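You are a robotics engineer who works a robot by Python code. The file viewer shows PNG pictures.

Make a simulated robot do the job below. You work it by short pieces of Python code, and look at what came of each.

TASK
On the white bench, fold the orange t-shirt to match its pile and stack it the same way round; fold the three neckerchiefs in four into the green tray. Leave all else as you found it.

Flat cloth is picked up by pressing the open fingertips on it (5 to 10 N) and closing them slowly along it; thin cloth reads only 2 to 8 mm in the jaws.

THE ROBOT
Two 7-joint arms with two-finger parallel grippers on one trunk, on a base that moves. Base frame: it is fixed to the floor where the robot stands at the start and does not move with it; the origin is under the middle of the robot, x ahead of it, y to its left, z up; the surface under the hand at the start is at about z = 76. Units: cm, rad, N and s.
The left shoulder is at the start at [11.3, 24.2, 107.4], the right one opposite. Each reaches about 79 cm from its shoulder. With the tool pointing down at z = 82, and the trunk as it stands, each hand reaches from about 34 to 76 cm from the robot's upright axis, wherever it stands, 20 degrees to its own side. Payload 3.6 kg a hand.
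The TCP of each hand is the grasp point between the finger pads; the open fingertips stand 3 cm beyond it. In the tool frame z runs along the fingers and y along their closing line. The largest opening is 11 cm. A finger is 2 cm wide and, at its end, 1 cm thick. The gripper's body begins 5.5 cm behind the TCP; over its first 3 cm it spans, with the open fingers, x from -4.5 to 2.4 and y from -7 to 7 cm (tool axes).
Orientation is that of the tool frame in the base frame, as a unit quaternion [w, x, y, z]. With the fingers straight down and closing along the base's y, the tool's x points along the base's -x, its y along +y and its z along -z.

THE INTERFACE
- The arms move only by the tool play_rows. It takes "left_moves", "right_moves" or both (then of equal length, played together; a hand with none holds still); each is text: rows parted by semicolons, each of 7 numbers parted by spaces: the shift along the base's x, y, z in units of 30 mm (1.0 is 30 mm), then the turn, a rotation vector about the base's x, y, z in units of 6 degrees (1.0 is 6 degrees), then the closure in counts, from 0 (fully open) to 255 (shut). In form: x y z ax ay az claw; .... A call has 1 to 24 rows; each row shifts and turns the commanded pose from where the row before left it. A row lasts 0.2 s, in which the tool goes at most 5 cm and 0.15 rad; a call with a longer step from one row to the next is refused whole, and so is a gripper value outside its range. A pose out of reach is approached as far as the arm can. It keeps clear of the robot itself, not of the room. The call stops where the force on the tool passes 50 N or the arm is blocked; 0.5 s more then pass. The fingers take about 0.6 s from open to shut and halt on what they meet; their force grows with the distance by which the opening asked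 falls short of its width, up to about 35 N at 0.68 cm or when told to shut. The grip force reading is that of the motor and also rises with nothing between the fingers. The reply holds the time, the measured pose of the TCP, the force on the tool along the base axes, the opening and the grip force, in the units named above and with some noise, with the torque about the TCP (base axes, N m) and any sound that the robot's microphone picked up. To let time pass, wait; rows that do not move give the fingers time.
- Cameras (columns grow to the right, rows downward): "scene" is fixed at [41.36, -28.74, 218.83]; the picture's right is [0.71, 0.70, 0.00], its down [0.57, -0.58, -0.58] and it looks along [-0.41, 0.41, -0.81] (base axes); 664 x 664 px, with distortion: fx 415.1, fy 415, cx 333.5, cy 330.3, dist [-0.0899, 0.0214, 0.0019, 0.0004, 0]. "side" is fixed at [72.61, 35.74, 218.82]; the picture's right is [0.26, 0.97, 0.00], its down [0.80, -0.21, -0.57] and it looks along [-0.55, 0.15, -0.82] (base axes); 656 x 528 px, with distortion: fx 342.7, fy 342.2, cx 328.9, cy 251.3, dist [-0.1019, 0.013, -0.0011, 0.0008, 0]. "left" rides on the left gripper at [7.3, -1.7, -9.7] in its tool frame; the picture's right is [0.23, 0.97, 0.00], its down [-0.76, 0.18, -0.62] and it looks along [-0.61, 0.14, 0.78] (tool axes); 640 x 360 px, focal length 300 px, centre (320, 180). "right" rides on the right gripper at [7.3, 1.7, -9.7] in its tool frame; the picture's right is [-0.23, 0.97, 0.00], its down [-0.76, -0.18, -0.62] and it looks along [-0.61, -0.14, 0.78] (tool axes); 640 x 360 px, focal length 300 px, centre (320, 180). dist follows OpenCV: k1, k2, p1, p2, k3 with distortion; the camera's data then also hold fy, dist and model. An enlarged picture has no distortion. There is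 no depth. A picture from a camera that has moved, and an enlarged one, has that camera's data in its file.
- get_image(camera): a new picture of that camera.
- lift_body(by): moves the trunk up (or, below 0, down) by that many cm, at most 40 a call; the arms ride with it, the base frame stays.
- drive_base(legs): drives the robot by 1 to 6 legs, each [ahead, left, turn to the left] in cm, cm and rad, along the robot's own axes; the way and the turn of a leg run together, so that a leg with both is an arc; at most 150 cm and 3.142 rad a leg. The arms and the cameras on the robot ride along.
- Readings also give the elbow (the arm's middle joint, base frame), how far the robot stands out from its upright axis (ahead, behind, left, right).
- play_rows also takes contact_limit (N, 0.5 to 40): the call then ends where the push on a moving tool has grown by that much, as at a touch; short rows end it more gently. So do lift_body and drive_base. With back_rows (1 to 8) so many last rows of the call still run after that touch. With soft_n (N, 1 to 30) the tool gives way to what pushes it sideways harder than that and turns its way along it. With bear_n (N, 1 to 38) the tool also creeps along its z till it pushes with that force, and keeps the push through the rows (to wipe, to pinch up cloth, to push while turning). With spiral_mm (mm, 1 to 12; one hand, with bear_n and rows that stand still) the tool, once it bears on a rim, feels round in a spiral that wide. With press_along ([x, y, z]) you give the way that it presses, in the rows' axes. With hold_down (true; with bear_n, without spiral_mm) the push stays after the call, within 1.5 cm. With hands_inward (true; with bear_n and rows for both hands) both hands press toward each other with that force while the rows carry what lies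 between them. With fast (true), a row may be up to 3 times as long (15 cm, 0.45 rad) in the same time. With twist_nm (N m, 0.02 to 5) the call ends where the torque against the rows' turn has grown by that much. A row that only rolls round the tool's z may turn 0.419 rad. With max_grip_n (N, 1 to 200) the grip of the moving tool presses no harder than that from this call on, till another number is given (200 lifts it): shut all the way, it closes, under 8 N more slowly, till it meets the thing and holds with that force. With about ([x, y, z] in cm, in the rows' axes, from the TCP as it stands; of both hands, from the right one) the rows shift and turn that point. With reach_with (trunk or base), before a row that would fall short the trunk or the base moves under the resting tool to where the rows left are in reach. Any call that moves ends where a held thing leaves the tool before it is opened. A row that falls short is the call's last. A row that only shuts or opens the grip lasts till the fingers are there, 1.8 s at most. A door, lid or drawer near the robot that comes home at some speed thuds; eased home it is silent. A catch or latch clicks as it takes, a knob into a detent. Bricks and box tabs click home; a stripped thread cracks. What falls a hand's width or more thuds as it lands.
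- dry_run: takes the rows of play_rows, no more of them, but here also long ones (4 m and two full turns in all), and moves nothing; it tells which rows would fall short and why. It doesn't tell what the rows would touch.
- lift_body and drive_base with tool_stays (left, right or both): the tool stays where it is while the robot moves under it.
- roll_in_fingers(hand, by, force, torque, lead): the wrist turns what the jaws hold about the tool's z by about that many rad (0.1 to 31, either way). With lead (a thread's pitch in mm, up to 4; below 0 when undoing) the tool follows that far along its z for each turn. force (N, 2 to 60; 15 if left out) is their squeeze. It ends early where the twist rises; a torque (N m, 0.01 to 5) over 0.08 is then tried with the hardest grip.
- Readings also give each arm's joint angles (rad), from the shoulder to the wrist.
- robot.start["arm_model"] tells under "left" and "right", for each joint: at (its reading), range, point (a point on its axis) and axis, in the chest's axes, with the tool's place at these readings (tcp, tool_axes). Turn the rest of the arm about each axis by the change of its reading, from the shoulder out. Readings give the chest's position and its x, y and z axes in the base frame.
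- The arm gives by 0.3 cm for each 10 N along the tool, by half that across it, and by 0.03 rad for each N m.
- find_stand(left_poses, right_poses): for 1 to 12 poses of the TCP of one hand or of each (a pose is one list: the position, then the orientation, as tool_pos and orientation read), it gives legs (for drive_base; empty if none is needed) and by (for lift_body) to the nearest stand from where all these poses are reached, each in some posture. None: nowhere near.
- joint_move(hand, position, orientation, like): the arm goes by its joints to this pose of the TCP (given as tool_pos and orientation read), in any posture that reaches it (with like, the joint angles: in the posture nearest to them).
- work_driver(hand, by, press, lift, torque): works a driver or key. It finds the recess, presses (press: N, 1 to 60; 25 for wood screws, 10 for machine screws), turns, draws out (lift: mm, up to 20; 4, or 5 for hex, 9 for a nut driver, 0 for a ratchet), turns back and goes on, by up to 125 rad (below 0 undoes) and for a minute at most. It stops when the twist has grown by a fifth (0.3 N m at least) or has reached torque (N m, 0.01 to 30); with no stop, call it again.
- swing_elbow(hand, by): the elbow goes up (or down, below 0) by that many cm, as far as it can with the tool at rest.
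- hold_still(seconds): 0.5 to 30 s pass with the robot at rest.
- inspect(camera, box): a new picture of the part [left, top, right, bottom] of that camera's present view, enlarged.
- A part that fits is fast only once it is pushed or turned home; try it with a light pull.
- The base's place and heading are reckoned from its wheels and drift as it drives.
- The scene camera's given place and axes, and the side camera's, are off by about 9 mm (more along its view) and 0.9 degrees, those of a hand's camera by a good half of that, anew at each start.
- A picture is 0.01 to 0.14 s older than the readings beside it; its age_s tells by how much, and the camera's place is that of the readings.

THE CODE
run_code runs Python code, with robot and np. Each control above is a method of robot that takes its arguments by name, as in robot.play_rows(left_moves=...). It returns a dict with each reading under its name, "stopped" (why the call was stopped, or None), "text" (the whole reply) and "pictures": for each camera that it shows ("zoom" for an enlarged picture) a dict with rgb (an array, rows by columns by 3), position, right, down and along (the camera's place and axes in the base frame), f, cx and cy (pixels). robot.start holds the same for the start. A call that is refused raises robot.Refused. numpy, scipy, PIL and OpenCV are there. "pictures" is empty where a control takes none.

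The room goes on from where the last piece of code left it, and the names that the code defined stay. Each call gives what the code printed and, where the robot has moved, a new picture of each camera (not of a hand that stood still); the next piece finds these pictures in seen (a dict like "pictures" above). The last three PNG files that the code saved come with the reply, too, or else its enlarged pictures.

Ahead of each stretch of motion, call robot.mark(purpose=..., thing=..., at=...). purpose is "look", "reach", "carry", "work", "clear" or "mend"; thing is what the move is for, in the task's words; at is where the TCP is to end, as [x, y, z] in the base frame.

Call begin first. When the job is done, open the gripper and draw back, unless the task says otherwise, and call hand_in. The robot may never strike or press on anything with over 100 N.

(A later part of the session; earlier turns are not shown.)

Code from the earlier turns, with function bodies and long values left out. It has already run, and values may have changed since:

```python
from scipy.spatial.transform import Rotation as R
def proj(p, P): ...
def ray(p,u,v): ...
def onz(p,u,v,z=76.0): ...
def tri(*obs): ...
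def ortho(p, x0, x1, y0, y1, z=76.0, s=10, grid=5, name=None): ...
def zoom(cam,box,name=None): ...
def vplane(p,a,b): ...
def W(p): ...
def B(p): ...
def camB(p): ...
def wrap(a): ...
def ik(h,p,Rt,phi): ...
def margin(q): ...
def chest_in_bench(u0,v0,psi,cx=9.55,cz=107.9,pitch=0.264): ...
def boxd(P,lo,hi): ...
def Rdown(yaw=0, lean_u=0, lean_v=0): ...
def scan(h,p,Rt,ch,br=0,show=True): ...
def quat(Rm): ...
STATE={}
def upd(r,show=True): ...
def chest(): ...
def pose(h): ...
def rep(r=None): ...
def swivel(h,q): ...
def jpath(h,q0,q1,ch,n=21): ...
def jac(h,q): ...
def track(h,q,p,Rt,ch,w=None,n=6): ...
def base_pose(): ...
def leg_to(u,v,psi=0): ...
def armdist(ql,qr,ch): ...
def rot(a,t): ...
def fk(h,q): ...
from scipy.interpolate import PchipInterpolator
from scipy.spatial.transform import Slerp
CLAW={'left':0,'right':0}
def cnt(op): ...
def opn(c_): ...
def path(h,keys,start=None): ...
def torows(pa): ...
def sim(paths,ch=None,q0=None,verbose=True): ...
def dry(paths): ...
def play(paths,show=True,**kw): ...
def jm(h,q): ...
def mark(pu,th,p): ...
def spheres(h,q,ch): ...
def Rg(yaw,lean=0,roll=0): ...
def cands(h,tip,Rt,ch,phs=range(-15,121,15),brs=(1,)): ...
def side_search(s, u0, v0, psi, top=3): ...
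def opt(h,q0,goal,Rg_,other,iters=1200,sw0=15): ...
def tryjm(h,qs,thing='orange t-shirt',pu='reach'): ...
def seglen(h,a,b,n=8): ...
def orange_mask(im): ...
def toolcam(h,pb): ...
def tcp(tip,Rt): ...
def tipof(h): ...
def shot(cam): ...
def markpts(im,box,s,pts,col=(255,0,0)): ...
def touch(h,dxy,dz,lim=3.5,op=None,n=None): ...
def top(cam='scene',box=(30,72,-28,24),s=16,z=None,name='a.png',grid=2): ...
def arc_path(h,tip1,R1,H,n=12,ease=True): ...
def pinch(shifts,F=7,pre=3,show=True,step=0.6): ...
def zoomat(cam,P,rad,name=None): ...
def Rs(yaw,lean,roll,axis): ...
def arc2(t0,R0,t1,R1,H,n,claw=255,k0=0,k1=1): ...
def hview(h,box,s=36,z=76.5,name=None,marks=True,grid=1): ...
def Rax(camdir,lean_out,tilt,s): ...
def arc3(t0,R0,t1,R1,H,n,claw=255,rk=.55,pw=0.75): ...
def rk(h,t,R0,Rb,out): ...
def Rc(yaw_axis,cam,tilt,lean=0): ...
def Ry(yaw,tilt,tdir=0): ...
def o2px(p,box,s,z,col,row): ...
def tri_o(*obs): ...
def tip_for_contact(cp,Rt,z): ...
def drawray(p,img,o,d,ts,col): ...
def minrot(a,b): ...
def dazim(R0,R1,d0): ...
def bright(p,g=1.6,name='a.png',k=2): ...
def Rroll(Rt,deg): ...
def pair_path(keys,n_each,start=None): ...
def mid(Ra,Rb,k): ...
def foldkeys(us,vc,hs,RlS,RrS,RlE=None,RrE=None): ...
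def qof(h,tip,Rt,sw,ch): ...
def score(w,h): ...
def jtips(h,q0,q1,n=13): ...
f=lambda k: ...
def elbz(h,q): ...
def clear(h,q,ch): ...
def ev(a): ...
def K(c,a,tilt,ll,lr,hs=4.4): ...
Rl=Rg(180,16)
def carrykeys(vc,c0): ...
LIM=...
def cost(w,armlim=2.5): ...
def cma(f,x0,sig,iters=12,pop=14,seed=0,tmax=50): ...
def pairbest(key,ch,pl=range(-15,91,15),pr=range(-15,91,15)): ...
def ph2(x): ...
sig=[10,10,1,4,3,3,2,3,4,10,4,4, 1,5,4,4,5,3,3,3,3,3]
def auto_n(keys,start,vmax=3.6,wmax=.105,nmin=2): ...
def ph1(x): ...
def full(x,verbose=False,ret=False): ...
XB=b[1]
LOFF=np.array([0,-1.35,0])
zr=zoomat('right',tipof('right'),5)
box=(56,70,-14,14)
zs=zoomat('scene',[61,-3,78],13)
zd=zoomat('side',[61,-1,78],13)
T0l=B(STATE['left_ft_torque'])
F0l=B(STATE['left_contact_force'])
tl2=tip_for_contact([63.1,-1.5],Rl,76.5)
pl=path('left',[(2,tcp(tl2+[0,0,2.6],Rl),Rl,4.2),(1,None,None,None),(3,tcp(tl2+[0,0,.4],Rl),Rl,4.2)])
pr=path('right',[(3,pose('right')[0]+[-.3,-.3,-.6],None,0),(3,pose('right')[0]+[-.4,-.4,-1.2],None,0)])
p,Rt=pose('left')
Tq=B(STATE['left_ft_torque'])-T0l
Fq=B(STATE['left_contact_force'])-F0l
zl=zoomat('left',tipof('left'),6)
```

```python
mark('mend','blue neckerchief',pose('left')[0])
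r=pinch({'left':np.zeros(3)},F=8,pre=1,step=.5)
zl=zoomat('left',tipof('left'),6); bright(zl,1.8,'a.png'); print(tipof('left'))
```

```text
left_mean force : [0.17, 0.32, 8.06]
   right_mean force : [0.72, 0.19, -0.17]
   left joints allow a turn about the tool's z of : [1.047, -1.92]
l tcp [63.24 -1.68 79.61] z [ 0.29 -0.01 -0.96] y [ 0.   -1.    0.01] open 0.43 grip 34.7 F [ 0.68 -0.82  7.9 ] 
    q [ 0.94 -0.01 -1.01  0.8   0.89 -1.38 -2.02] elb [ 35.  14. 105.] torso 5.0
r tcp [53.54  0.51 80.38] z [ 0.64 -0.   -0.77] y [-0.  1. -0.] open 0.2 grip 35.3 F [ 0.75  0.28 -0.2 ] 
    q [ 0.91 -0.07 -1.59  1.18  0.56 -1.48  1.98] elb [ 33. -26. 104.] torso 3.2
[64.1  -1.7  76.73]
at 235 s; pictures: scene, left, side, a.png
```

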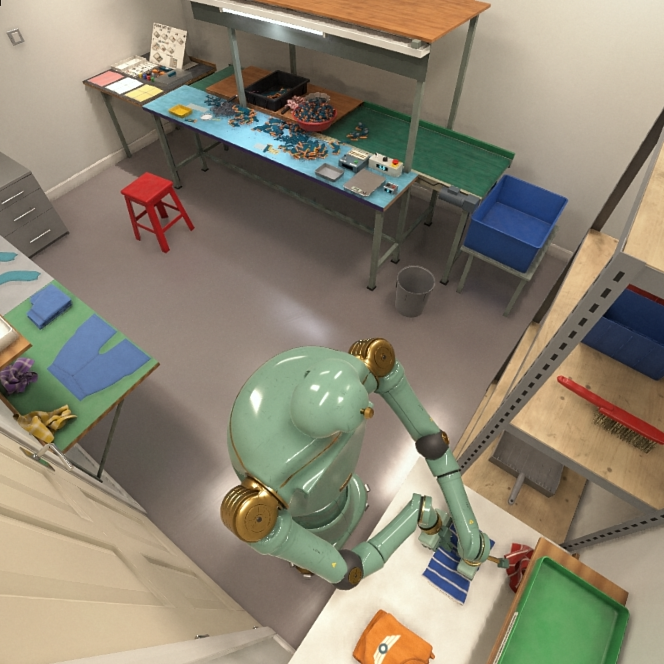

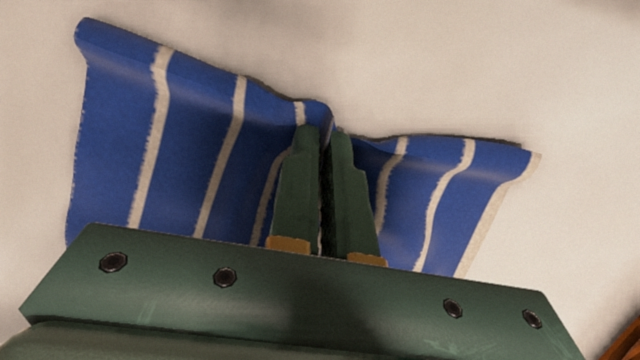

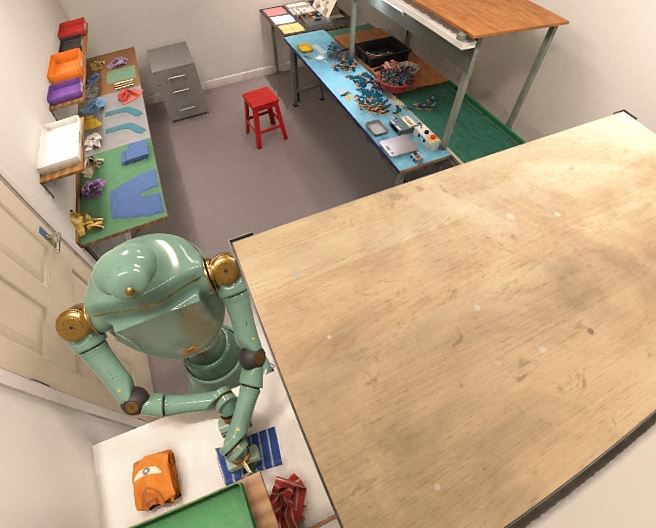

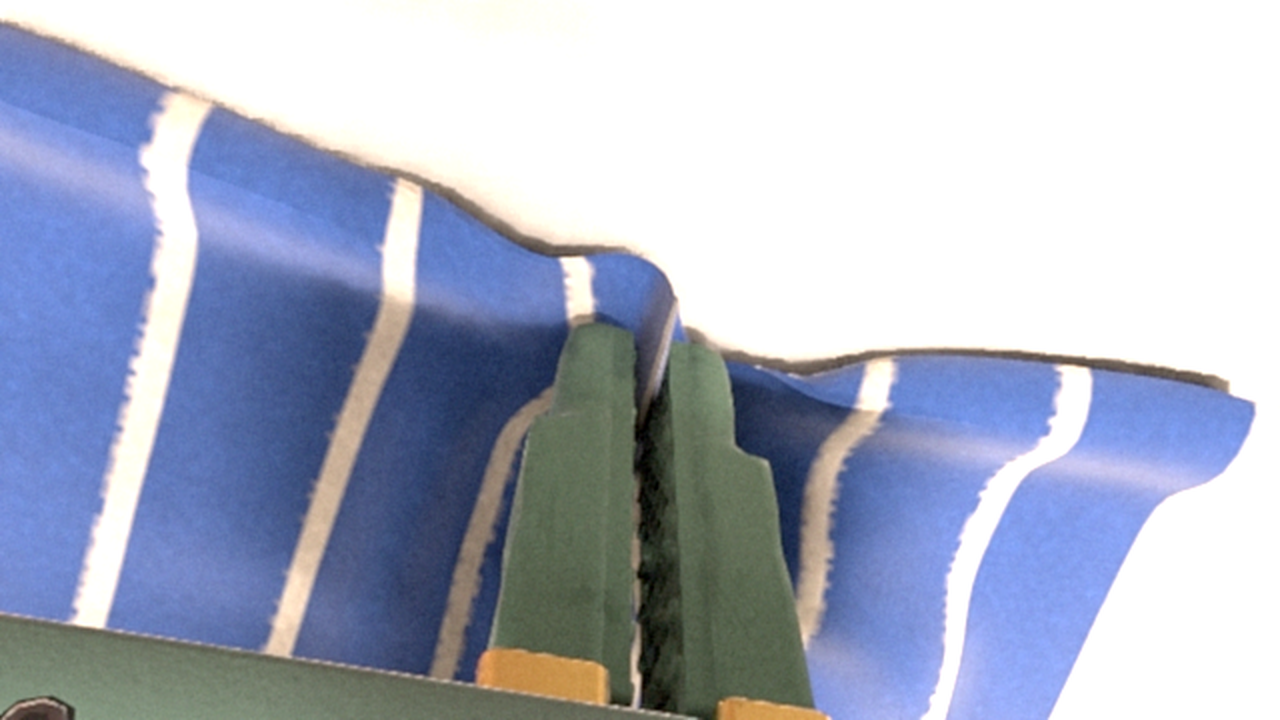

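```python
DEP={'left':1.2,'right':0.}
def grips():
    gl=tipof('left')-LOFF-DEP['left']*pose('left')[1][:,2]; gr=tipof('right')-DEP['right']*pose('right')[1][:,2]
    return gl,gr,pose('left')[1],pose('right')[1]
def pair2(keys,ns,start,told=False):
    pp=pair_path(keys,ns,start=start)
    return {h:[(p+DEP[h]*Rt[:,2]+(LOFF if(told and h=='left') else 0),Rt,c_) for p,Rt,c_ in pa] for h,pa in pp.items()}
G=grips(); print(G[0],G[1],np.linalg.norm(G[0]-G[1])); HS=np.linalg.norm(G[0]-G[1])/2-.05; c0=(G[0]+G[1])/2
def K(c,a,tilt,ll,lr,hs=None): return (c,ev(a),HS if hs is None else hs,Rc(a,1,tilt,ll),Rc(a,-1,tilt,lr))
def full(x,verbose=False,ret=False):
    keys=ph1(x[:12])+ph2(x[12:])[0]; ns=auto_n(keys,G); pp=pair2(keys,ns,G)
    Q,w=sim(pp,verbose=verbose)
    if ret: return keys,ns,pp,w
    reg=.002*((x[10]+5)**2+(x[14]+5)**2+(x[17]+5)**2+(x[20]+5)**2)*.3+max(0,x[12]-61)**2+max(0,x[6]-60)**2+max(0,x[3]+70)**2*.05+max(0,-6-x[2])**2+max(0,100-x[8])**2*.1+max(0,x[5]-44)**2*.05+.0004*max(0,swivel('right',Q['right'])-70)**2
    return cost(w,armlim=1.8)+reg
print(full(XB,True))
b,m,s=cma(full,XB,np.array(sig)*.5,iters=14,pop=16,tmax=50); print(b[0],b[1].round(1)); keys,ns,pp,w=full(b[1],True,True); print(ns); XB2=b[1]
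```

```text
[63.75 -0.35 77.88] [55.47  0.5  78.08] 8.331399454564703
sim 45 rows {'l.post': (3.52, 11), 'l.rackshelf': (4.63, 36), 'l.shelf': (1.6, 45), 'l.torso': (3.4, 27), 'l.camarm': (4.52, 45), 'l.q4': (0.25, 42), 'r.shelf': (2.31, 45), 'r.torso': (4.46, 1), 'r.camarm': (3.41, 29), 'arms': (1.96, 3)}
    left [ 1.48 -0.24 -0.26  0.61  0.67 -1.81 -0.67] sw 9
    right [ 1.79  0.09 -1.6   0.73  1.98 -1.26 -0.64] sw 91
10.397303837848135
1.490002570707192 [ 43.3  65.6  -6.  -84.   23.   43.8  57.8  -3.1 101.3  72.9 -14.9  20.3  60.6  72.9 -15.5  13.4  78.  -12.3  17.7  27.2  -7.7  17.6]
sim 47 rows {'l.post': (3.54, 8), 'l.rackshelf': (4.68, 38), 'l.shelf': (1.55, 46), 'l.torso': (1.84, 28), 'l.camarm': (4.62, 30), 'r.shelf': (2.22, 46), 'r.torso': (4.36, 1), 'r.camarm': (3.41, 30), 'arms': (2.39, 3)}
    left [ 1.47 -0.23 -0.18  0.61  0.7  -1.81 -0.72] sw 5
    right [ 1.82  0.06 -1.69  0.67  2.09 -1.25 -0.69] sw 96
[3, 9, 10, 8, 4, 4, 2, 7]
at 235 s; pictures: none, as the robot has not moved
```

```python
ppt=pair2(keys,ns,G,told=True); cs=np.cumsum(ns); k=cs[2]
mark('carry','blue neckerchief',ppt['right'][k][0]); r=play({h:pa[:k+1] for h,pa in ppt.items()})
zs=zoomat('scene',[58,-3,96],14); bright(zs,1.1,'a.png',1); zd=zoomat('side',[58,-3,96],13); bright(zd,1.1,'b.png',1)
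```

```text
left joints allow a turn about the tool's z of : [4.363, -0.698]
   right joints allow a turn about the tool's z of : [4.014, -4.538]
l tcp [ 56.08   0.24 101.51] z [ 0.92 -0.26 -0.28] y [0.3  0.   0.96] open 0.23 grip 35.3 F [ 1.61 -3.2  -0.4 ] 
    q [ 0.26  0.18 -0.57  2.09  0.06 -1.07 -0.75] elb [18. 21. 95.] torso 4.8
r tcp [ 54.99  -8.14 102.1 ] z [ 0.89  0.34 -0.28] y [-0.3  -0.01 -0.95] open 0.2 grip 34.6 F [-0.92  3.08 -0.3 ] 
    q [ 1.49  0.42 -2.    2.05  0.27 -1.53  0.84] elb [ 40. -41. 118.] camarm 4.2
at 241 s; pictures: scene, right, left, side, a.png, b.png
```

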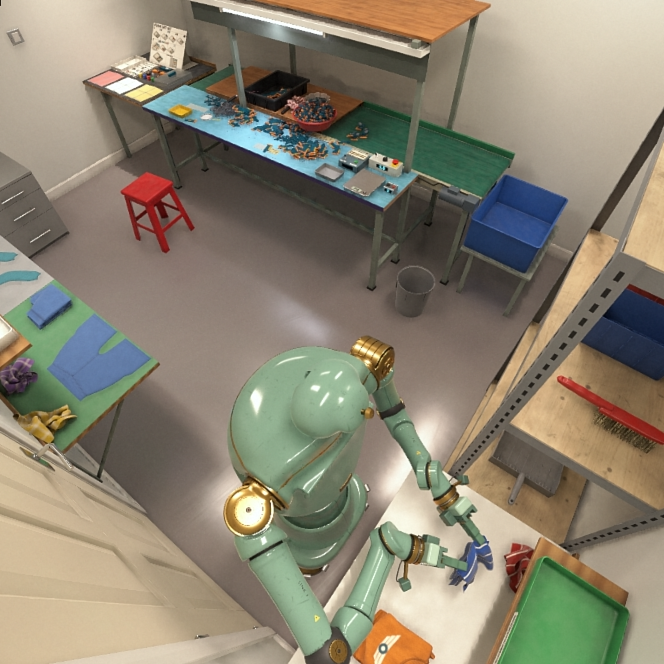

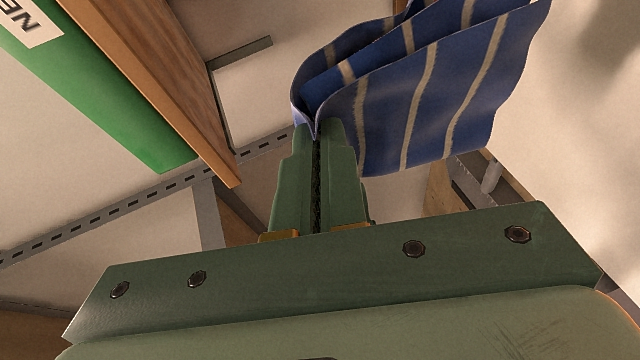

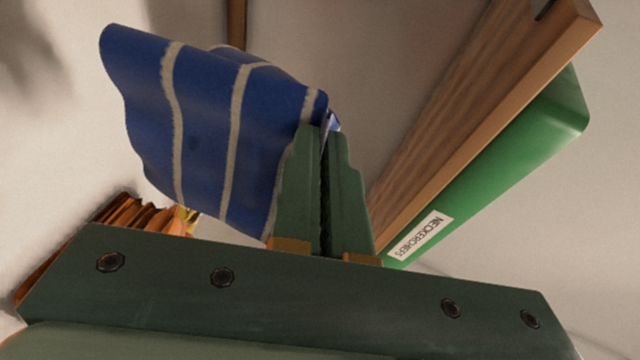

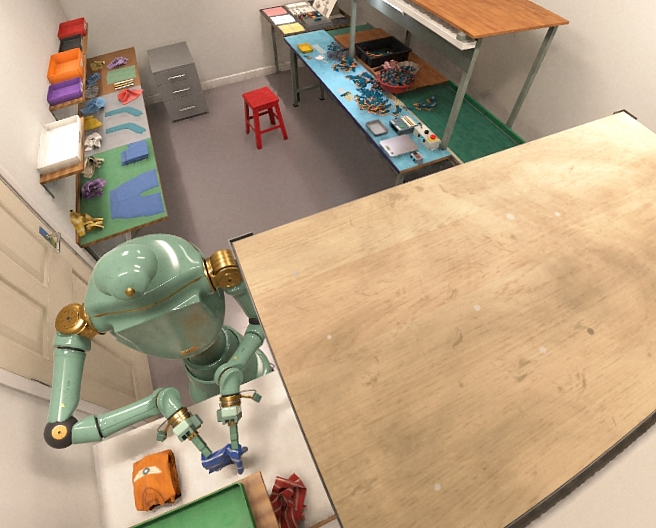

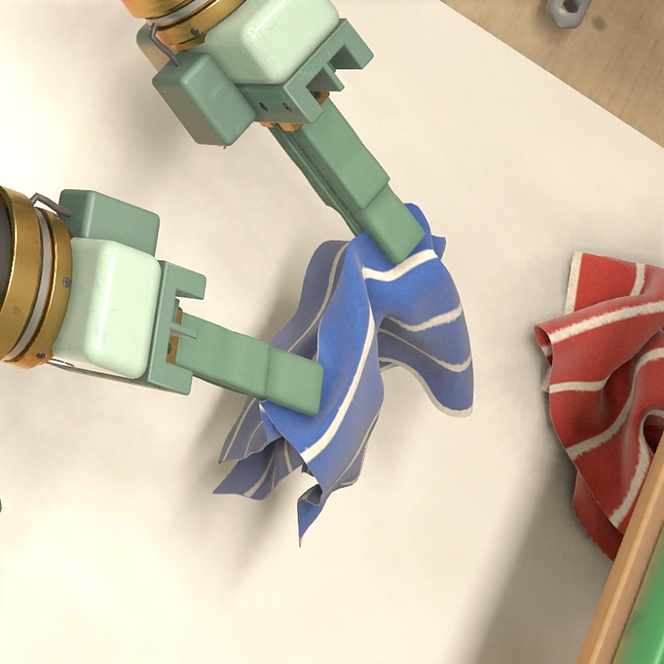

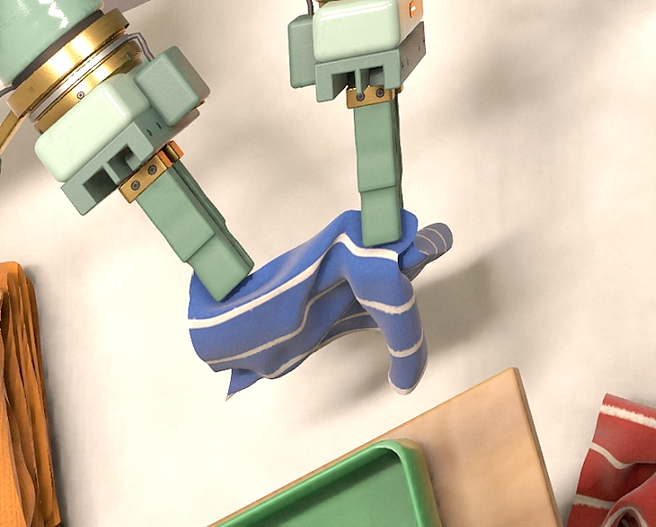

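```python
def pairbest2(key,ch):
    c,e,hs,Rl_,Rr_=key; c=np.array(c,float); e=np.array(e,float); best=(-99,)
    def cs(h,t,Rt,phs):
        out=[]
        for ph in phs:
            q=qof(h,t+DEP[h]*Rt[:,2],Rt,ph,ch)
            if q is None or margin(q)<.12 or q[3]<.55: continue
            d=clear(h,q,ch); s={k:v-LIM[k] for k,v in d.items()}; k=min(s,key=s.get); out.append((ph,q,s[k],k))
        return out
    for a in cs('left',c+e*hs,Rl_,range(-15,91,15)):
        for b in cs('right',c-e*hs,Rr_,range(0,106,15)):
            ad=armdist(a[1],b[1],ch)-2.; s=min(a[2],b[2],ad)
            if s>best[0]: best=(round(float(s),1),a[0],b[0],round(float(a[2]),1),a[3],round(float(b[2]),1),b[3],round(float(ad),1),round(float(a[1][3]),2))
    return best
for u0,v0,ps in[(5.35,-7,0),(9,-10,0),(10,-13,0),(8,-9,-.2),(10,-12,-.2)]:
    ch_=chest_in_bench(u0,v0,ps,3.67,124.95,.098); print(u0,v0,ps)
    for key in[K([86,-5.2,125],0,70,10,34),K([82,-5.2,118],0,50,10,34),K([76.5,-5.2,113.6],0,25,10,33)]:
        print('   ',key[0],pairbest2(key,ch_))
```

```text
5.35 -7 0
    [86, -5.2, 125] (-99,)
    [82, -5.2, 118] (-99,)
    [76.5, -5.2, 113.6] (-99,)
9 -10 0
    [86, -5.2, 125] (1.2, 15, 105, 1.6, 'camarm', 4.1, 'shelf', 1.2, 0.97)
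    [82, -5.2, 118] (0.6, 15, 0, 0.6, 'camarm', 0.6, 'shelf', 1.2, 1.01)
    [76.5, -5.2, 113.6] (-0.4, 15, 105, -0.4, 'camarm', 0.1, 'shelf', 1.1, 0.87)
10 -13 0
    [86, -5.2, 125] (1.2, 15, 105, 1.5, 'camarm', 4.1, 'shelf', 1.2, 1.12)
    [82, -5.2, 118] (0.6, 0, 15, 0.9, 'shelf', 0.6, 'shelf', 1.2, 1.16)
    [76.5, -5.2, 113.6] (0.1, 0, 0, 0.1, 'camarm', 0.1, 'shelf', 1.1, 1.04)
8 -9 -0.2
    [86, -5.2, 125] (-99,)
    [82, -5.2, 118] (-99,)
    [76.5, -5.2, 113.6] (-99,)
10 -12 -0.2
    [86, -5.2, 125] (-99,)
    [82, -5.2, 118] (-99,)
    [76.5, -5.2, 113.6] (-99,)
at 241 s; pictures: none, as the robot has not moved
```

```python
G=grips(); x=XB2
kA=[K([60.3,-5,126.5],0,73,-14,15,HS-.35),K([70,-4,128.5],0,74,-6,22,HS-.25)]
nA=auto_n(kA,G); pA=pair2(kA,nA,G); QA,w=sim(pA)
d=np.array([4.65,-6,0]); chB=chest_in_bench(10,-13,0,3.67,124.95,.098); chB=(chB[0]+chest()[0]-chest_in_bench(5.35,-7,0,3.67,124.95,.098)[0],chB[1])
for s in(.5,1): 
    ch_=(chest()[0]+d*s,chest()[1]); print({h:min(clear(h,QA[h],ch_).items(),key=lambda t:t[1]) for h in QA})
c_,e_,hs_,A_,B_=kA[-1]; GB=(np.array(c_)+d+np.array(e_)*hs_,np.array(c_)+d-np.array(e_)*hs_,A_,B_)
kB=[K([85.5,-5.4,125.5],0,70,10,34,HS-.1),K([85.3,-5.4,121.8],0,62,10,34,HS-.1),K([76.8,-5.4,113.6],0,25,8,31,HS-.1)]
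nB=auto_n(kB,GB); pB=pair2(kB,nB,GB); QB,w=sim(pB,ch=chB,q0=QA); print(nA,nB)
```

```text
sim 11 rows {'l.torso': (1.49, 6), 'l.camarm': (4.54, 9), 'r.camarm': (3.58, 6), 'arms': (2.88, 8)}
    left [ 1.07 -0.16 -0.35  1.73  0.39 -1.74 -0.73] sw 8
    right [ 1.95  0.47 -1.63  1.73  0.89 -1.05  0.14] sw 95
{'left': ('camarm', np.float64(4.792040100763638)), 'right': ('wall', np.float64(4.48658019558402))}
{'left': ('camarm', np.float64(4.792040100763644)), 'right': ('wall', np.float64(1.48658019558402))}
sim 13 rows {'l.shelf': (2.89, 12), 'l.torso': (3.99, 13), 'l.camarm': (4.09, 13), 'l.jl': (0.08, 13), 'r.wall': (4.2, 1), 'r.shelf': (2.67, 12), 'arms': (2.76, 13)}
    left [ 1.31 -0.33  0.01  1.    0.45 -2.28 -0.6 ] sw -10
    right [ 1.86  0.15 -1.74  0.93  2.24 -1.05 -0.69] sw 99
[8, 3] [4, 2, 7]
at 241 s; pictures: none, as the robot has not moved
```

```python
kA=[K([60.3,-4.5,126.5],0,73,-14,15,HS-.35),K([76,-2,128.5],0,74,-4,24,HS-.25)]
nA=auto_n(kA,G); pA=pair2(kA,nA,G); QA,w=sim(pA); print(w['l.post'],w['l.rackshelf'])
d=np.array([4.6,-5,0]); chB=(chest()[0]+d,chest()[1]); print({h:sorted(clear(h,QA[h],chB).items(),key=lambda t:t[1])[:2] for h in QA})
c_,e_,hs_,A_,B_=kA[-1]; GB=(np.array(c_)+d+np.array(e_)*hs_,np.array(c_)+d-np.array(e_)*hs_,A_,B_)
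kB=[K([85.5,-5.4,125.5],0,70,9,33,HS-.1),K([85.3,-5.4,121.8],0,62,9,33,HS-.1),K([76.8,-5.4,113.6],0,26,6,30,HS-.1)]
nB=auto_n(kB,GB); pB=pair2(kB,nB,GB); QB,w=sim(pB,ch=chB,q0=QA); print(nA,nB)
print(STATE['stands out'] if 'stands out' in STATE else '')
```

```text
sim 13 rows {'l.post': (4.49, 13), 'l.torso': (1.73, 6), 'l.camarm': (4.53, 9), 'r.camarm': (3.55, 6), 'arms': (2.88, 8)}
    left [ 1.19 -0.09 -0.35  1.47  0.36 -1.53 -0.77] sw 13
    right [ 1.92  0.34 -1.65  1.41  0.91 -0.81 -0.07] sw 95
(4.49, 13) (7.51, 13)
{'left': [('camarm', np.float64(5.23556406786063)), ('torso', np.float64(6.4774579340857725))], 'right': [('camarm', np.float64(6.367576380427352)), ('wall', np.float64(6.493278237703786))]}
sim 12 rows {'l.shelf': (2.8, 11), 'l.torso': (3.84, 12), 'l.camarm': (4.09, 12), 'l.jl': (0.07, 12), 'r.shelf': (2.62, 11), 'arms': (2.89, 12)}
    left [ 1.3  -0.33  0.    1.01  0.46 -2.26 -0.61] sw -10
    right [ 1.87  0.18 -1.77  0.98  2.21 -1.03 -0.68] sw 101
[8, 5] [3, 2, 7]
[54.0, 32.0, 35.0, 42.0]
at 241 s; pictures: none, as the robot has not moved
```

```python
kA=[K([60.3,-4.5,127.5],0,74,-14,15,HS-.35),K([76,-2,129.2],0,74,-4,24,HS-.25)]
nA=auto_n(kA,G); QA,w=sim(pair2(kA,nA,G)); pt=pair2(kA,nA,G,told=True)
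mark('carry','blue neckerchief',pt['right'][-1][0]); r=play(pt)
print({h:sorted(clear(h,np.array(STATE[h+'_joint angles']),chB).items(),key=lambda t:t[1])[:2] for h in QA})
zs=zoomat('scene',[77,-3,122],14); bright(zs,1.1,'a.png',1); zd=zoomat('side',[77,-3,122],13); bright(zd,1.1,'b.png',1)
```

```text
sim 13 rows {'l.post': (4.52, 13), 'l.torso': (1.8, 6), 'l.camarm': (4.53, 9), 'l.step': (-0.04, 1), 'r.camarm': (3.53, 7), 'arms': (2.88, 8)}
    left [ 1.2  -0.09 -0.35  1.46  0.37 -1.54 -0.77] sw 13
    right [ 1.93  0.34 -1.64  1.4   0.93 -0.81 -0.09] sw 95
Traceback (most recent call last):
  File "code158", line 3, in <module>
    mark('carry','blue neckerchief',pt['right'][-1][0]); r=play(pt)
                                                           ~~~~^^^^
  File "code17", line 45, in play
    r=robot.play_rows(**{h+'_moves':';'.join(v[a:b]) for h,v in rows.items()},**kw); upd(r,False)
Refused: row 1 steps farther than a row can; nothing moved
at 241 s; pictures: scene, side
```

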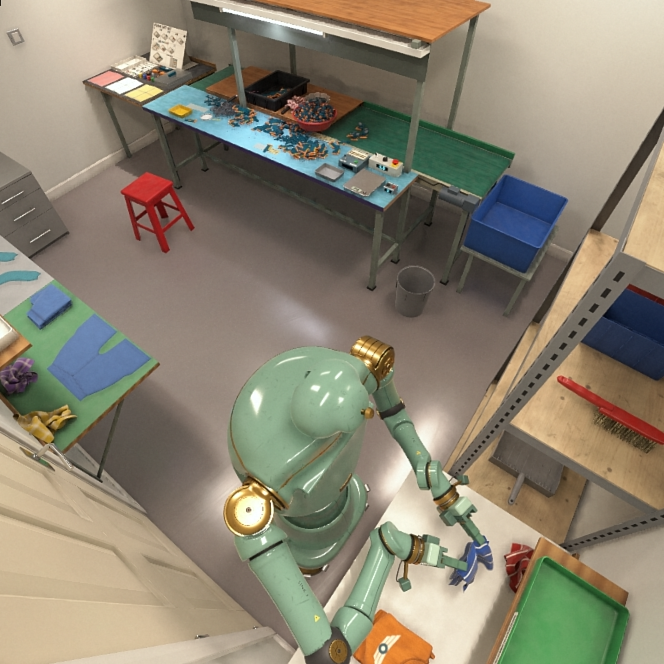

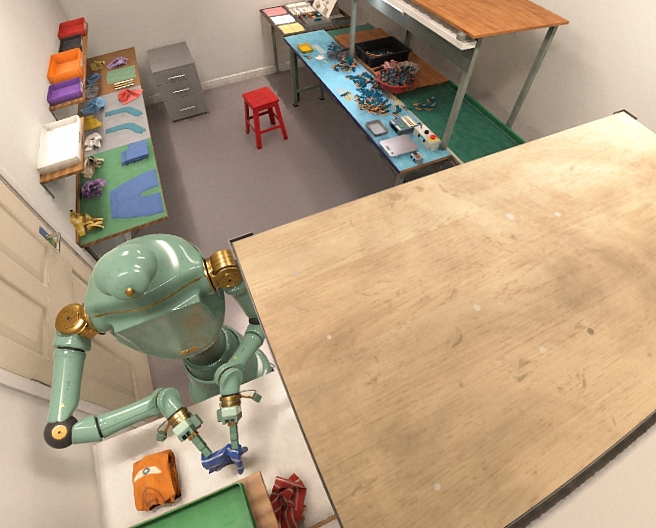

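```python
def pair_path(keys,n_each,start=None):
    tl,tr=(tipof('left'),tipof('right')) if start is None else start[:2]
    Rl0,Rr0=(pose('left')[1],pose('right')[1]) if start is None else start[2:4]
    d=tl-tr; K_=[((tl+tr)/2,d/np.linalg.norm(d),np.linalg.norm(d)/2,Rl0,Rr0)]+[(np.array(k[0],float),np.array(k[1],float)/np.linalg.norm(k[1]),*k[2:]) for k in keys]
    T=np.r_[0,np.cumsum(n_each)]; ts=np.arange(T[-1]+1); T2=np.r_[-1,T,T[-1]+1]; K2=[K_[0]]+K_+[K_[-1]]
    Cc=PchipInterpolator(T2,np.array([k[0] for k in K2]))(ts); D=PchipInterpolator(T,np.array([k[1] for k in K_]))(ts); D/=np.linalg.norm(D,axis=1)[:,None]; Hs=PchipInterpolator(T,[k[2] for k in K_])(ts)
    out={}
    for h,sg,j in(('left',1,3),('right',-1,4)):
        RR=Slerp(T,R.from_matrix(np.array([k[j] for k in K_])))(ts).as_matrix()
        out[h]=[(Cc[i]+sg*D[i]*Hs[i]-3*RR[i][:,2],RR[i],255) for i in range(len(ts))]
    return out
nA=[10,7]; QA,w=sim(pair2(kA,nA,G)); pt=pair2(kA,nA,G,told=True)
mark('carry','blue neckerchief',pt['right'][-1][0]); r=play(pt)
print({h:sorted(clear(h,np.array(STATE[h+'_joint angles']),chB).items(),key=lambda t:t[1])[:2] for h in QA})
zs=zoomat('scene',[77,-3,122],14); bright(zs,1.1,'a.png',1); zd=zoomat('side',[77,-3,122],13); bright(zd,1.1,'b.png',1)
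```

```text
sim 17 rows {'l.post': (4.57, 17), 'l.torso': (2.0, 8), 'l.camarm': (4.53, 10), 'r.camarm': (3.48, 8), 'arms': (2.88, 10)}
    left [ 1.2  -0.1  -0.35  1.46  0.37 -1.54 -0.77] sw 13
    right [ 1.92  0.34 -1.63  1.4   0.93 -0.82 -0.1 ] sw 94
   left joints allow a turn about the tool's z of : [3.665, -4.014]
   right joints allow a turn about the tool's z of : [4.189, -4.014]
l tcp [ 74.36   0.66 129.68] z [ 0.96 -0.07 -0.28] y [0.28 0.   0.96] open 0.23 grip 34.5 F [ 1.01 -1.28 -0.3 ] 
    q [ 1.23 -0.08 -0.41  1.44  0.39 -1.55 -0.7 ] elb [ 40.  14. 114.] post 4.0
r tcp [ 73.51  -7.11 130.04] z [ 0.88  0.41 -0.25] y [-0.27  0.   -0.96] open 0.2 grip 35.0 F [-0.31  1.87 -0.3 ] 
    q [ 1.92  0.34 -1.64  1.4   0.92 -0.81 -0.09] elb [ 40. -39. 132.] camarm 6.4
{'left': [('camarm', np.float64(5.018089165110518)), ('torso', np.float64(6.762891943532362))], 'right': [('camarm', np.float64(6.371662930200503)), ('wall', np.float64(6.534748014684036))]}
at 245 s; pictures: scene, right, left, side, a.png, b.png
```

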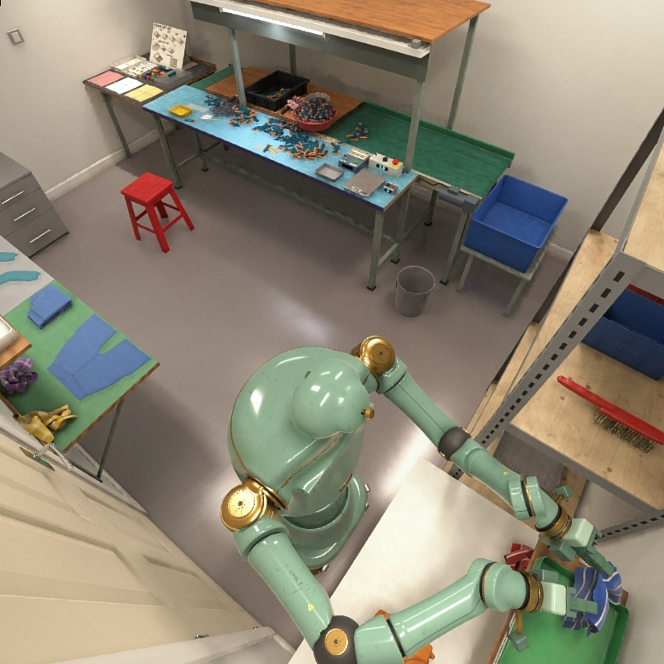

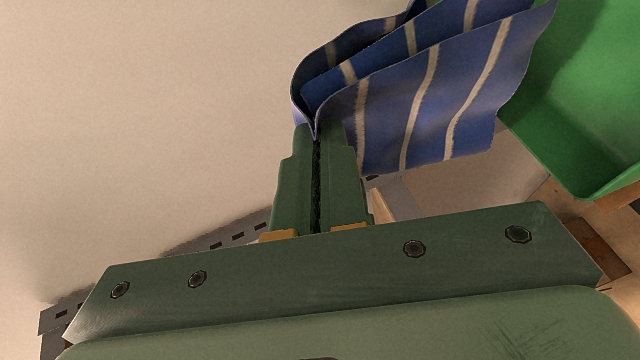

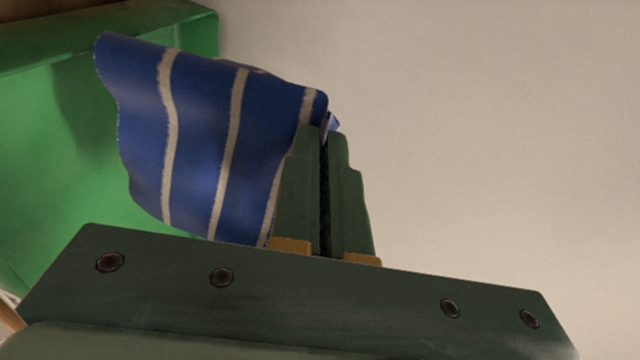

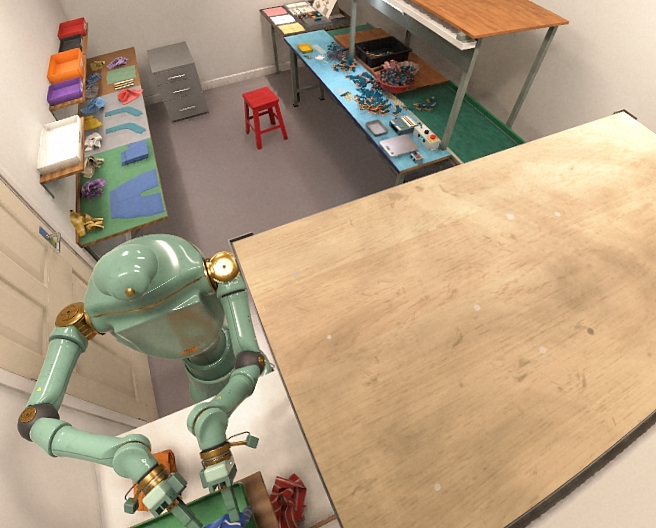

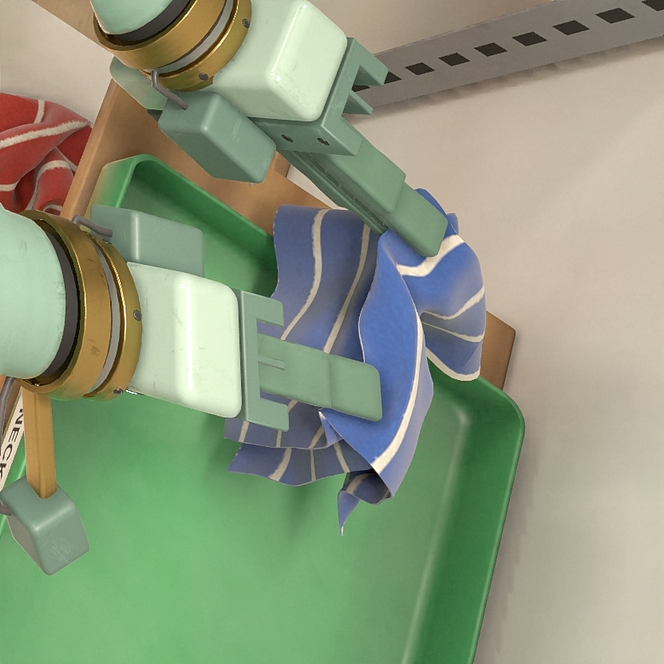

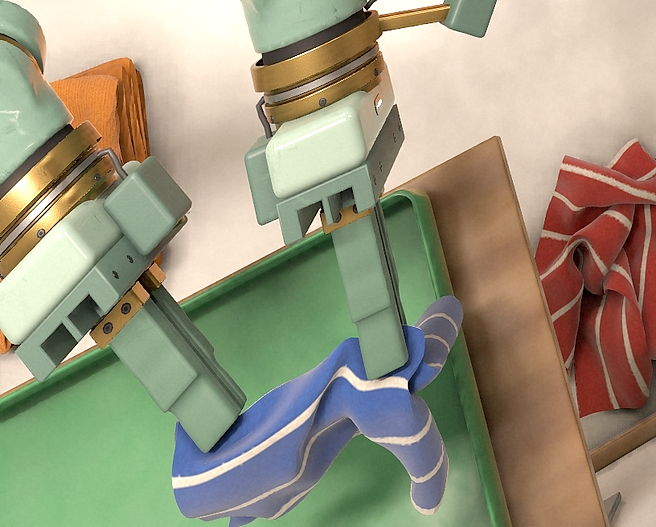

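```python
G=grips()
print('lobe',tri((zs,470,378),(zd,425,512)),'near-left corner',tri((zs,275,207),(zd,452,298)))
for ll,lr,t7 in[(8,32,28),(5,29,30),(2,27,30)]:
    kB=[K([82.8,-5.2,125.5],0,62,ll,lr,HS-.2),K([82.6,-5.2,121.8],0,54,ll,lr,HS-.15),K([73.8,-5.2,113.2],0,t7,ll-2,lr-2,HS-.15)]
    pB=pair2(kB,[5,3,8],G); QB,w=sim(pB)
```

```text
lobe (array([ 84.37,  -0.08, 119.58]), [0.1, 0.1]) near-left corner (array([ 75.93,   3.13, 115.74]), [0.04, 0.04])
sim 16 rows {'l.post': (4.08, 1), 'l.shelf': (2.85, 13), 'l.torso': (3.89, 16), 'l.camarm': (3.84, 16), 'l.jl': (0.08, 16), 'l.q4': (0.14, 9), 'r.shelf': (2.63, 13), 'arms': (2.75, 5)}
    left [ 1.4  -0.33 -0.18  0.78  0.51 -2.06 -0.53] sw 2
    right [ 1.82  0.28 -1.68  1.01  2.15 -1.06 -0.75] sw 95
sim 16 rows {'l.post': (3.98, 1), 'l.shelf': (2.74, 13), 'l.torso': (4.06, 16), 'l.camarm': (3.9, 16), 'l.jl': (0.09, 16), 'l.q4': (0.29, 9), 'r.shelf': (2.73, 13), 'arms': (2.66, 5)}
    left [ 1.34 -0.31 -0.19  0.89  0.54 -2.06 -0.55] sw 1
    right [ 1.83  0.29 -1.7   1.06  2.05 -1.04 -0.67] sw 97
sim 16 rows {'l.post': (3.87, 1), 'l.shelf': (2.76, 13), 'l.torso': (4.29, 16), 'l.camarm': (3.96, 16), 'l.jl': (0.11, 16), 'r.shelf': (2.89, 13), 'arms': (2.76, 5)}
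    left [ 1.32 -0.29 -0.18  0.93  0.6  -2.06 -0.56] sw 1
    right [ 1.84  0.27 -1.7   1.05  2.03 -1.07 -0.62] sw 97
at 245 s; pictures: none, as the robot has not moved
```

```python
kB=[K([82.3,-5.0,125.2],0,56,5,29,HS-.2)]
pB=pair2(kB,[6],G); QB,w=sim(pB); pt=pair2(kB,[6],G,told=True); dry(pt)
if w['l.q4'][0]>.15:
    mark('carry','blue neckerchief',pt['right'][-1][0]); r=play(pt)
    zs=zoomat('scene',[82,-5,118],14); bright(zs,1.1,'a.png',1); zd=zoomat('side',[80,-5,118],13); bright(zd,1.1,'b.png',1)
```

```text
sim 6 rows {'l.post': (3.97, 1), 'l.torso': (4.82, 6), 'l.camarm': (4.88, 2), 'arms': (2.66, 6)}
    left [ 1.63 -0.25 -0.42  0.55  0.35 -1.41 -0.66] sw 21
    right [ 1.86  0.17 -1.56  0.77  1.85 -0.79 -1.02] sw 90
dry: every row is in reach
   left joints allow a turn about the tool's z of : [2.443, -3.665]
   right joints allow a turn about the tool's z of : [4.363, -1.92]
l tcp [ 80.78  -2.52 126.12] z [ 0.83  0.09 -0.55] y [ 0.56 -0.    0.83] open 0.23 grip 34.2 F [ 0.93 -1.77  0.1 ] 
    q [ 1.66 -0.28 -0.43  0.49  0.33 -1.38 -0.65] elb [ 40.   8. 127.] torso 4.4
r tcp [ 80.09 -10.42 126.66] z [ 0.73  0.49 -0.49] y [-0.56  0.01 -0.83] open 0.2 grip 35.2 F [ 0.1   1.91 -0.5 ] 
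    q [ 1.85  0.18 -1.53  0.78  1.82 -0.8  -1.  ] elb [ 41. -34. 131.] camarm 7.3
at 248 s; pictures: scene, right, left, side, a.png, b.png
```

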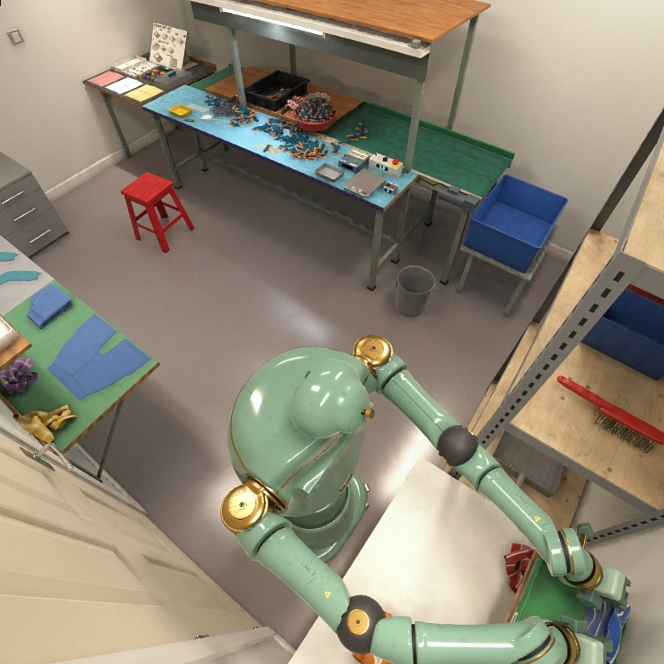

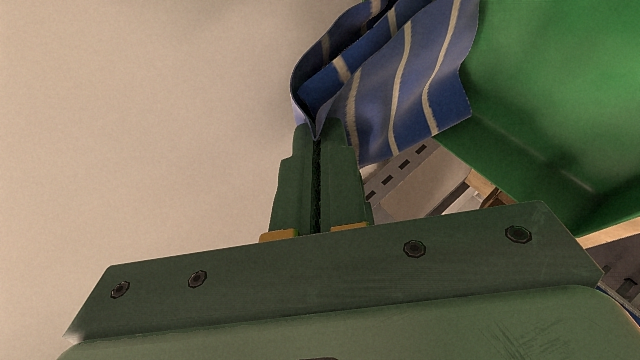

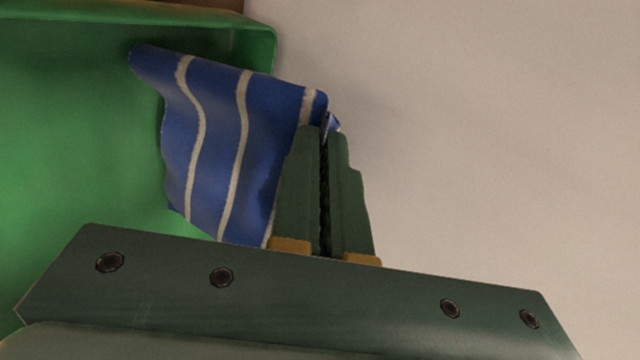

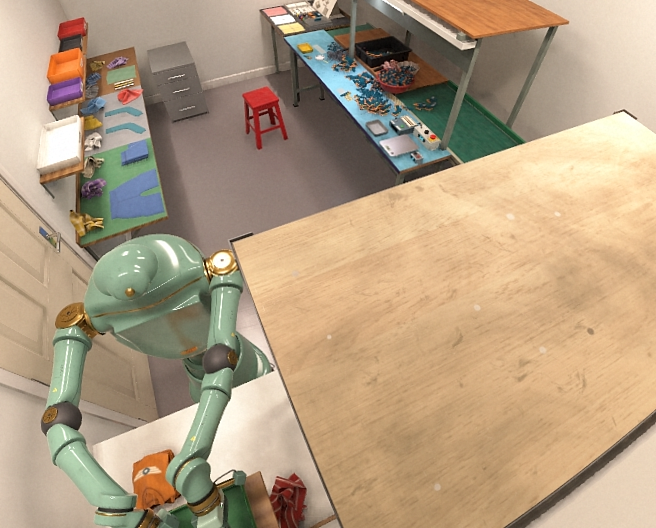

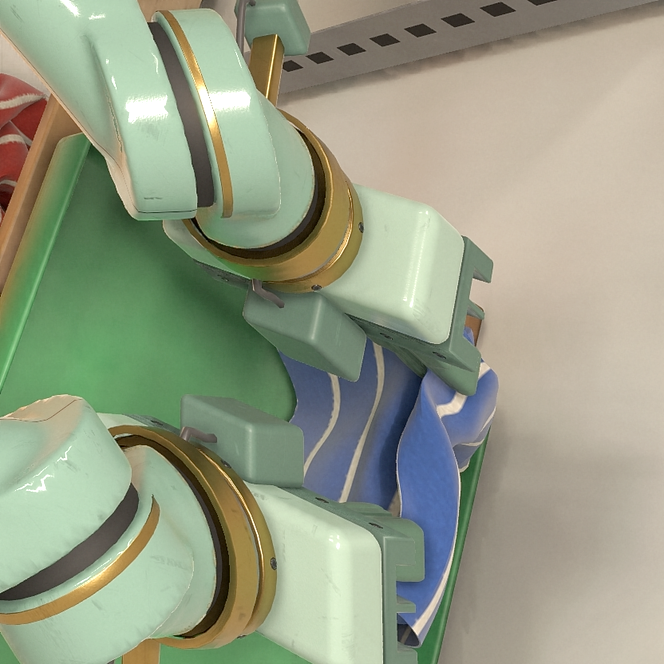

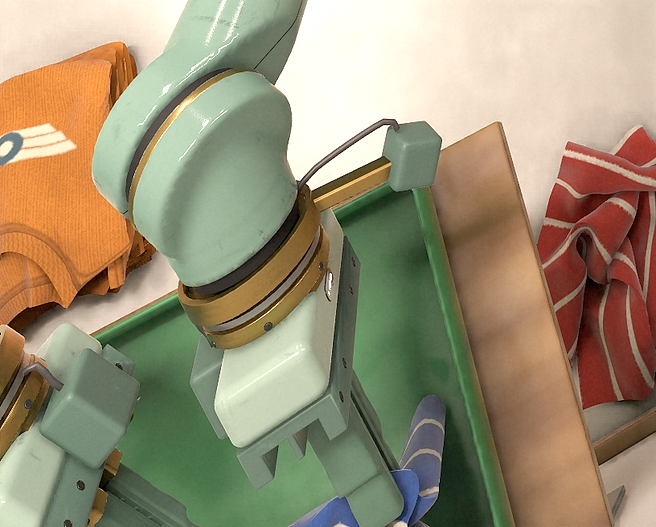

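```python
L=shot('left'); Rr_=shot('right'); L['position']=L['position']-LOFF
print('near-left',tri((L,132,50),(zd,433,397)),tri((Rr_,471,117),(zd,433,397)),tri((L,132,50),(Rr_,471,117)))
print('hem mid',tri((L,168,207),(Rr_,462,62)))
print(grips()[:2])
z1=camB(zoom('right',[270,0,530,146])); bright(z1,1.8,'a.png'); z2=camB(zoom('left',[100,20,400,260])); bright(z2,1.8,'b.png')
```

```text
near-left (array([ 80.3 ,   0.36, 114.45]), [0.06, 0.06]) (array([ 80.27,   0.31, 113.88]), [0.06, 0.06]) (array([ 80.32,   0.18, 114.05]), [0.17, 0.17])
hem mid (array([ 80.28,  -8.35, 117.14]), [0.29, 0.29])
(array([ 82.27,  -1.01, 125.12]), array([ 82.27,  -8.96, 125.2 ]))
at 248 s; pictures: a.png, b.png
```

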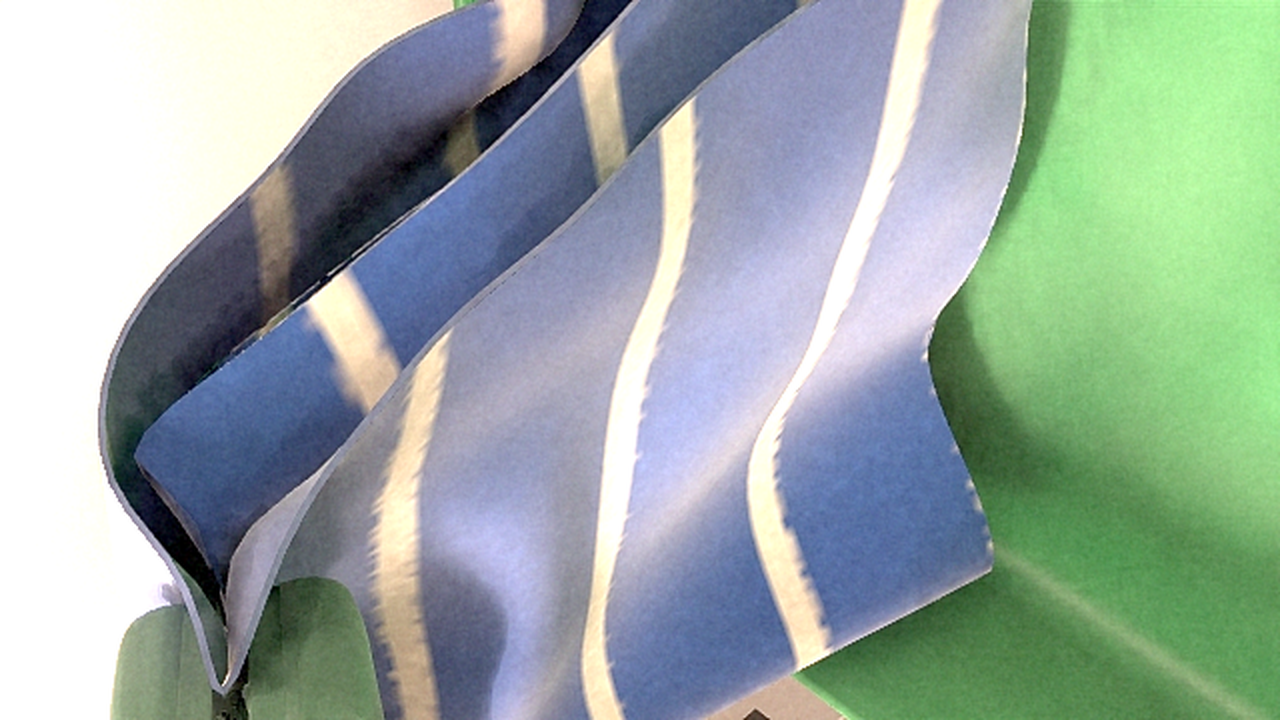

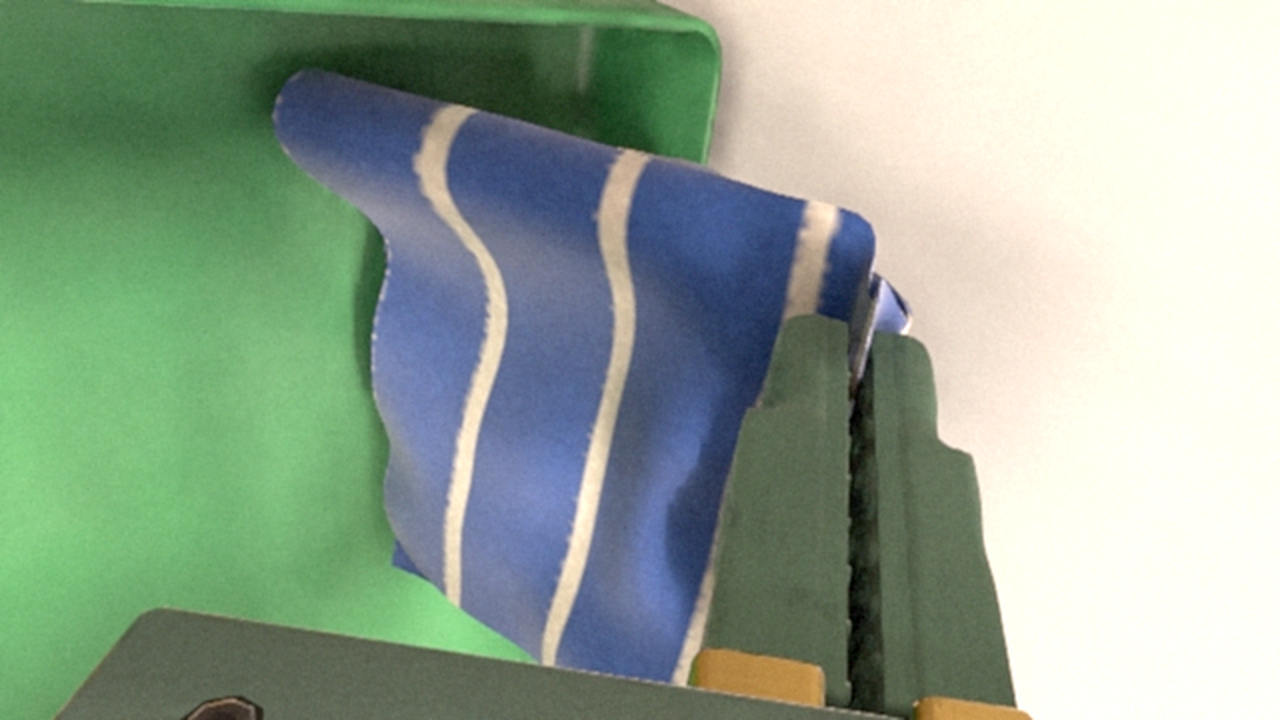

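```python
G=grips()
kB=[K([83.4,-5.0,123.3],0,69,6,29,HS-.3),K([82.3,-5.0,120.8],0,64,6,29,HS-.3),K([77.3,-5.0,116.8],0,46,5,28,HS-.3)]
nB=[4,3,6]; pB=pair2(kB,nB,G); QB,w=sim(pB); pt=pair2(kB,nB,G,told=True); dry(pt)
def bodylow(pa):
    # least height of the gripper body's corners over the tray's rim band and shelf
    m=1e9
    for p,Rt,_ in pa:
        for x_ in(-4.5,2.4):
            for z_ in np.linspace(-5.5,-11,5):
                for y_ in np.linspace(-7,7,15):
                    P=p+Rt@np.array([x_,y_,z_]); d=boxd(P[None],[69.2,-38,109],[90,2.4,114.5])[0]; m=min(m,d)
    return round(m,2)
print(bodylow(pB['left']),bodylow(pB['right']))
if w['l.q4'][0]>.1 and min(bodylow(pB['left']),bodylow(pB['right']))>1.0:
    mark('carry','blue neckerchief',pt['right'][-1][0]); r=play(pt)
    zs=zoomat('scene',[80,-5,113],14); bright(zs,1.1,'a.png',1); zd=zoomat('side',[80,-5,113],13); bright(zd,1.1,'b.png',1)
```

```text
sim 13 rows {'l.shelf': (2.61, 11), 'l.torso': (4.69, 13), 'l.camarm': (4.28, 13), 'r.shelf': (2.59, 11), 'arms': (2.28, 13)}
    left [ 1.33 -0.25 -0.35  0.96  0.41 -1.78 -0.58] sw 11
    right [ 1.84  0.31 -1.7   1.11  1.76 -0.79 -0.69] sw 96
dry: every row is in reach
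1.79 1.4
   left joints allow a turn about the tool's z of : [2.793, -3.665]
   right joints allow a turn about the tool's z of : [4.363, -2.269]
l tcp [ 75.9   -2.68 118.14] z [ 0.71  0.09 -0.7 ] y [0.7  0.01 0.72] open 0.23 grip 34.8 F [ 1.07 -0.27 -0.1 ] 
    q [ 1.35 -0.28 -0.34  0.92  0.39 -1.77 -0.56] elb [ 40.   8. 118.] shelf 3.4
r tcp [ 75.41 -10.18 118.58] z [ 0.64  0.47 -0.61] y [-0.69 -0.   -0.72] open 0.2 grip 34.2 F [0.03 0.81 0.1 ] 
    q [ 1.84  0.3  -1.7   1.11  1.76 -0.79 -0.69] elb [ 41. -38. 130.] shelf 3.2
at 252 s; pictures: scene, right, left, side, a.png, b.png
```

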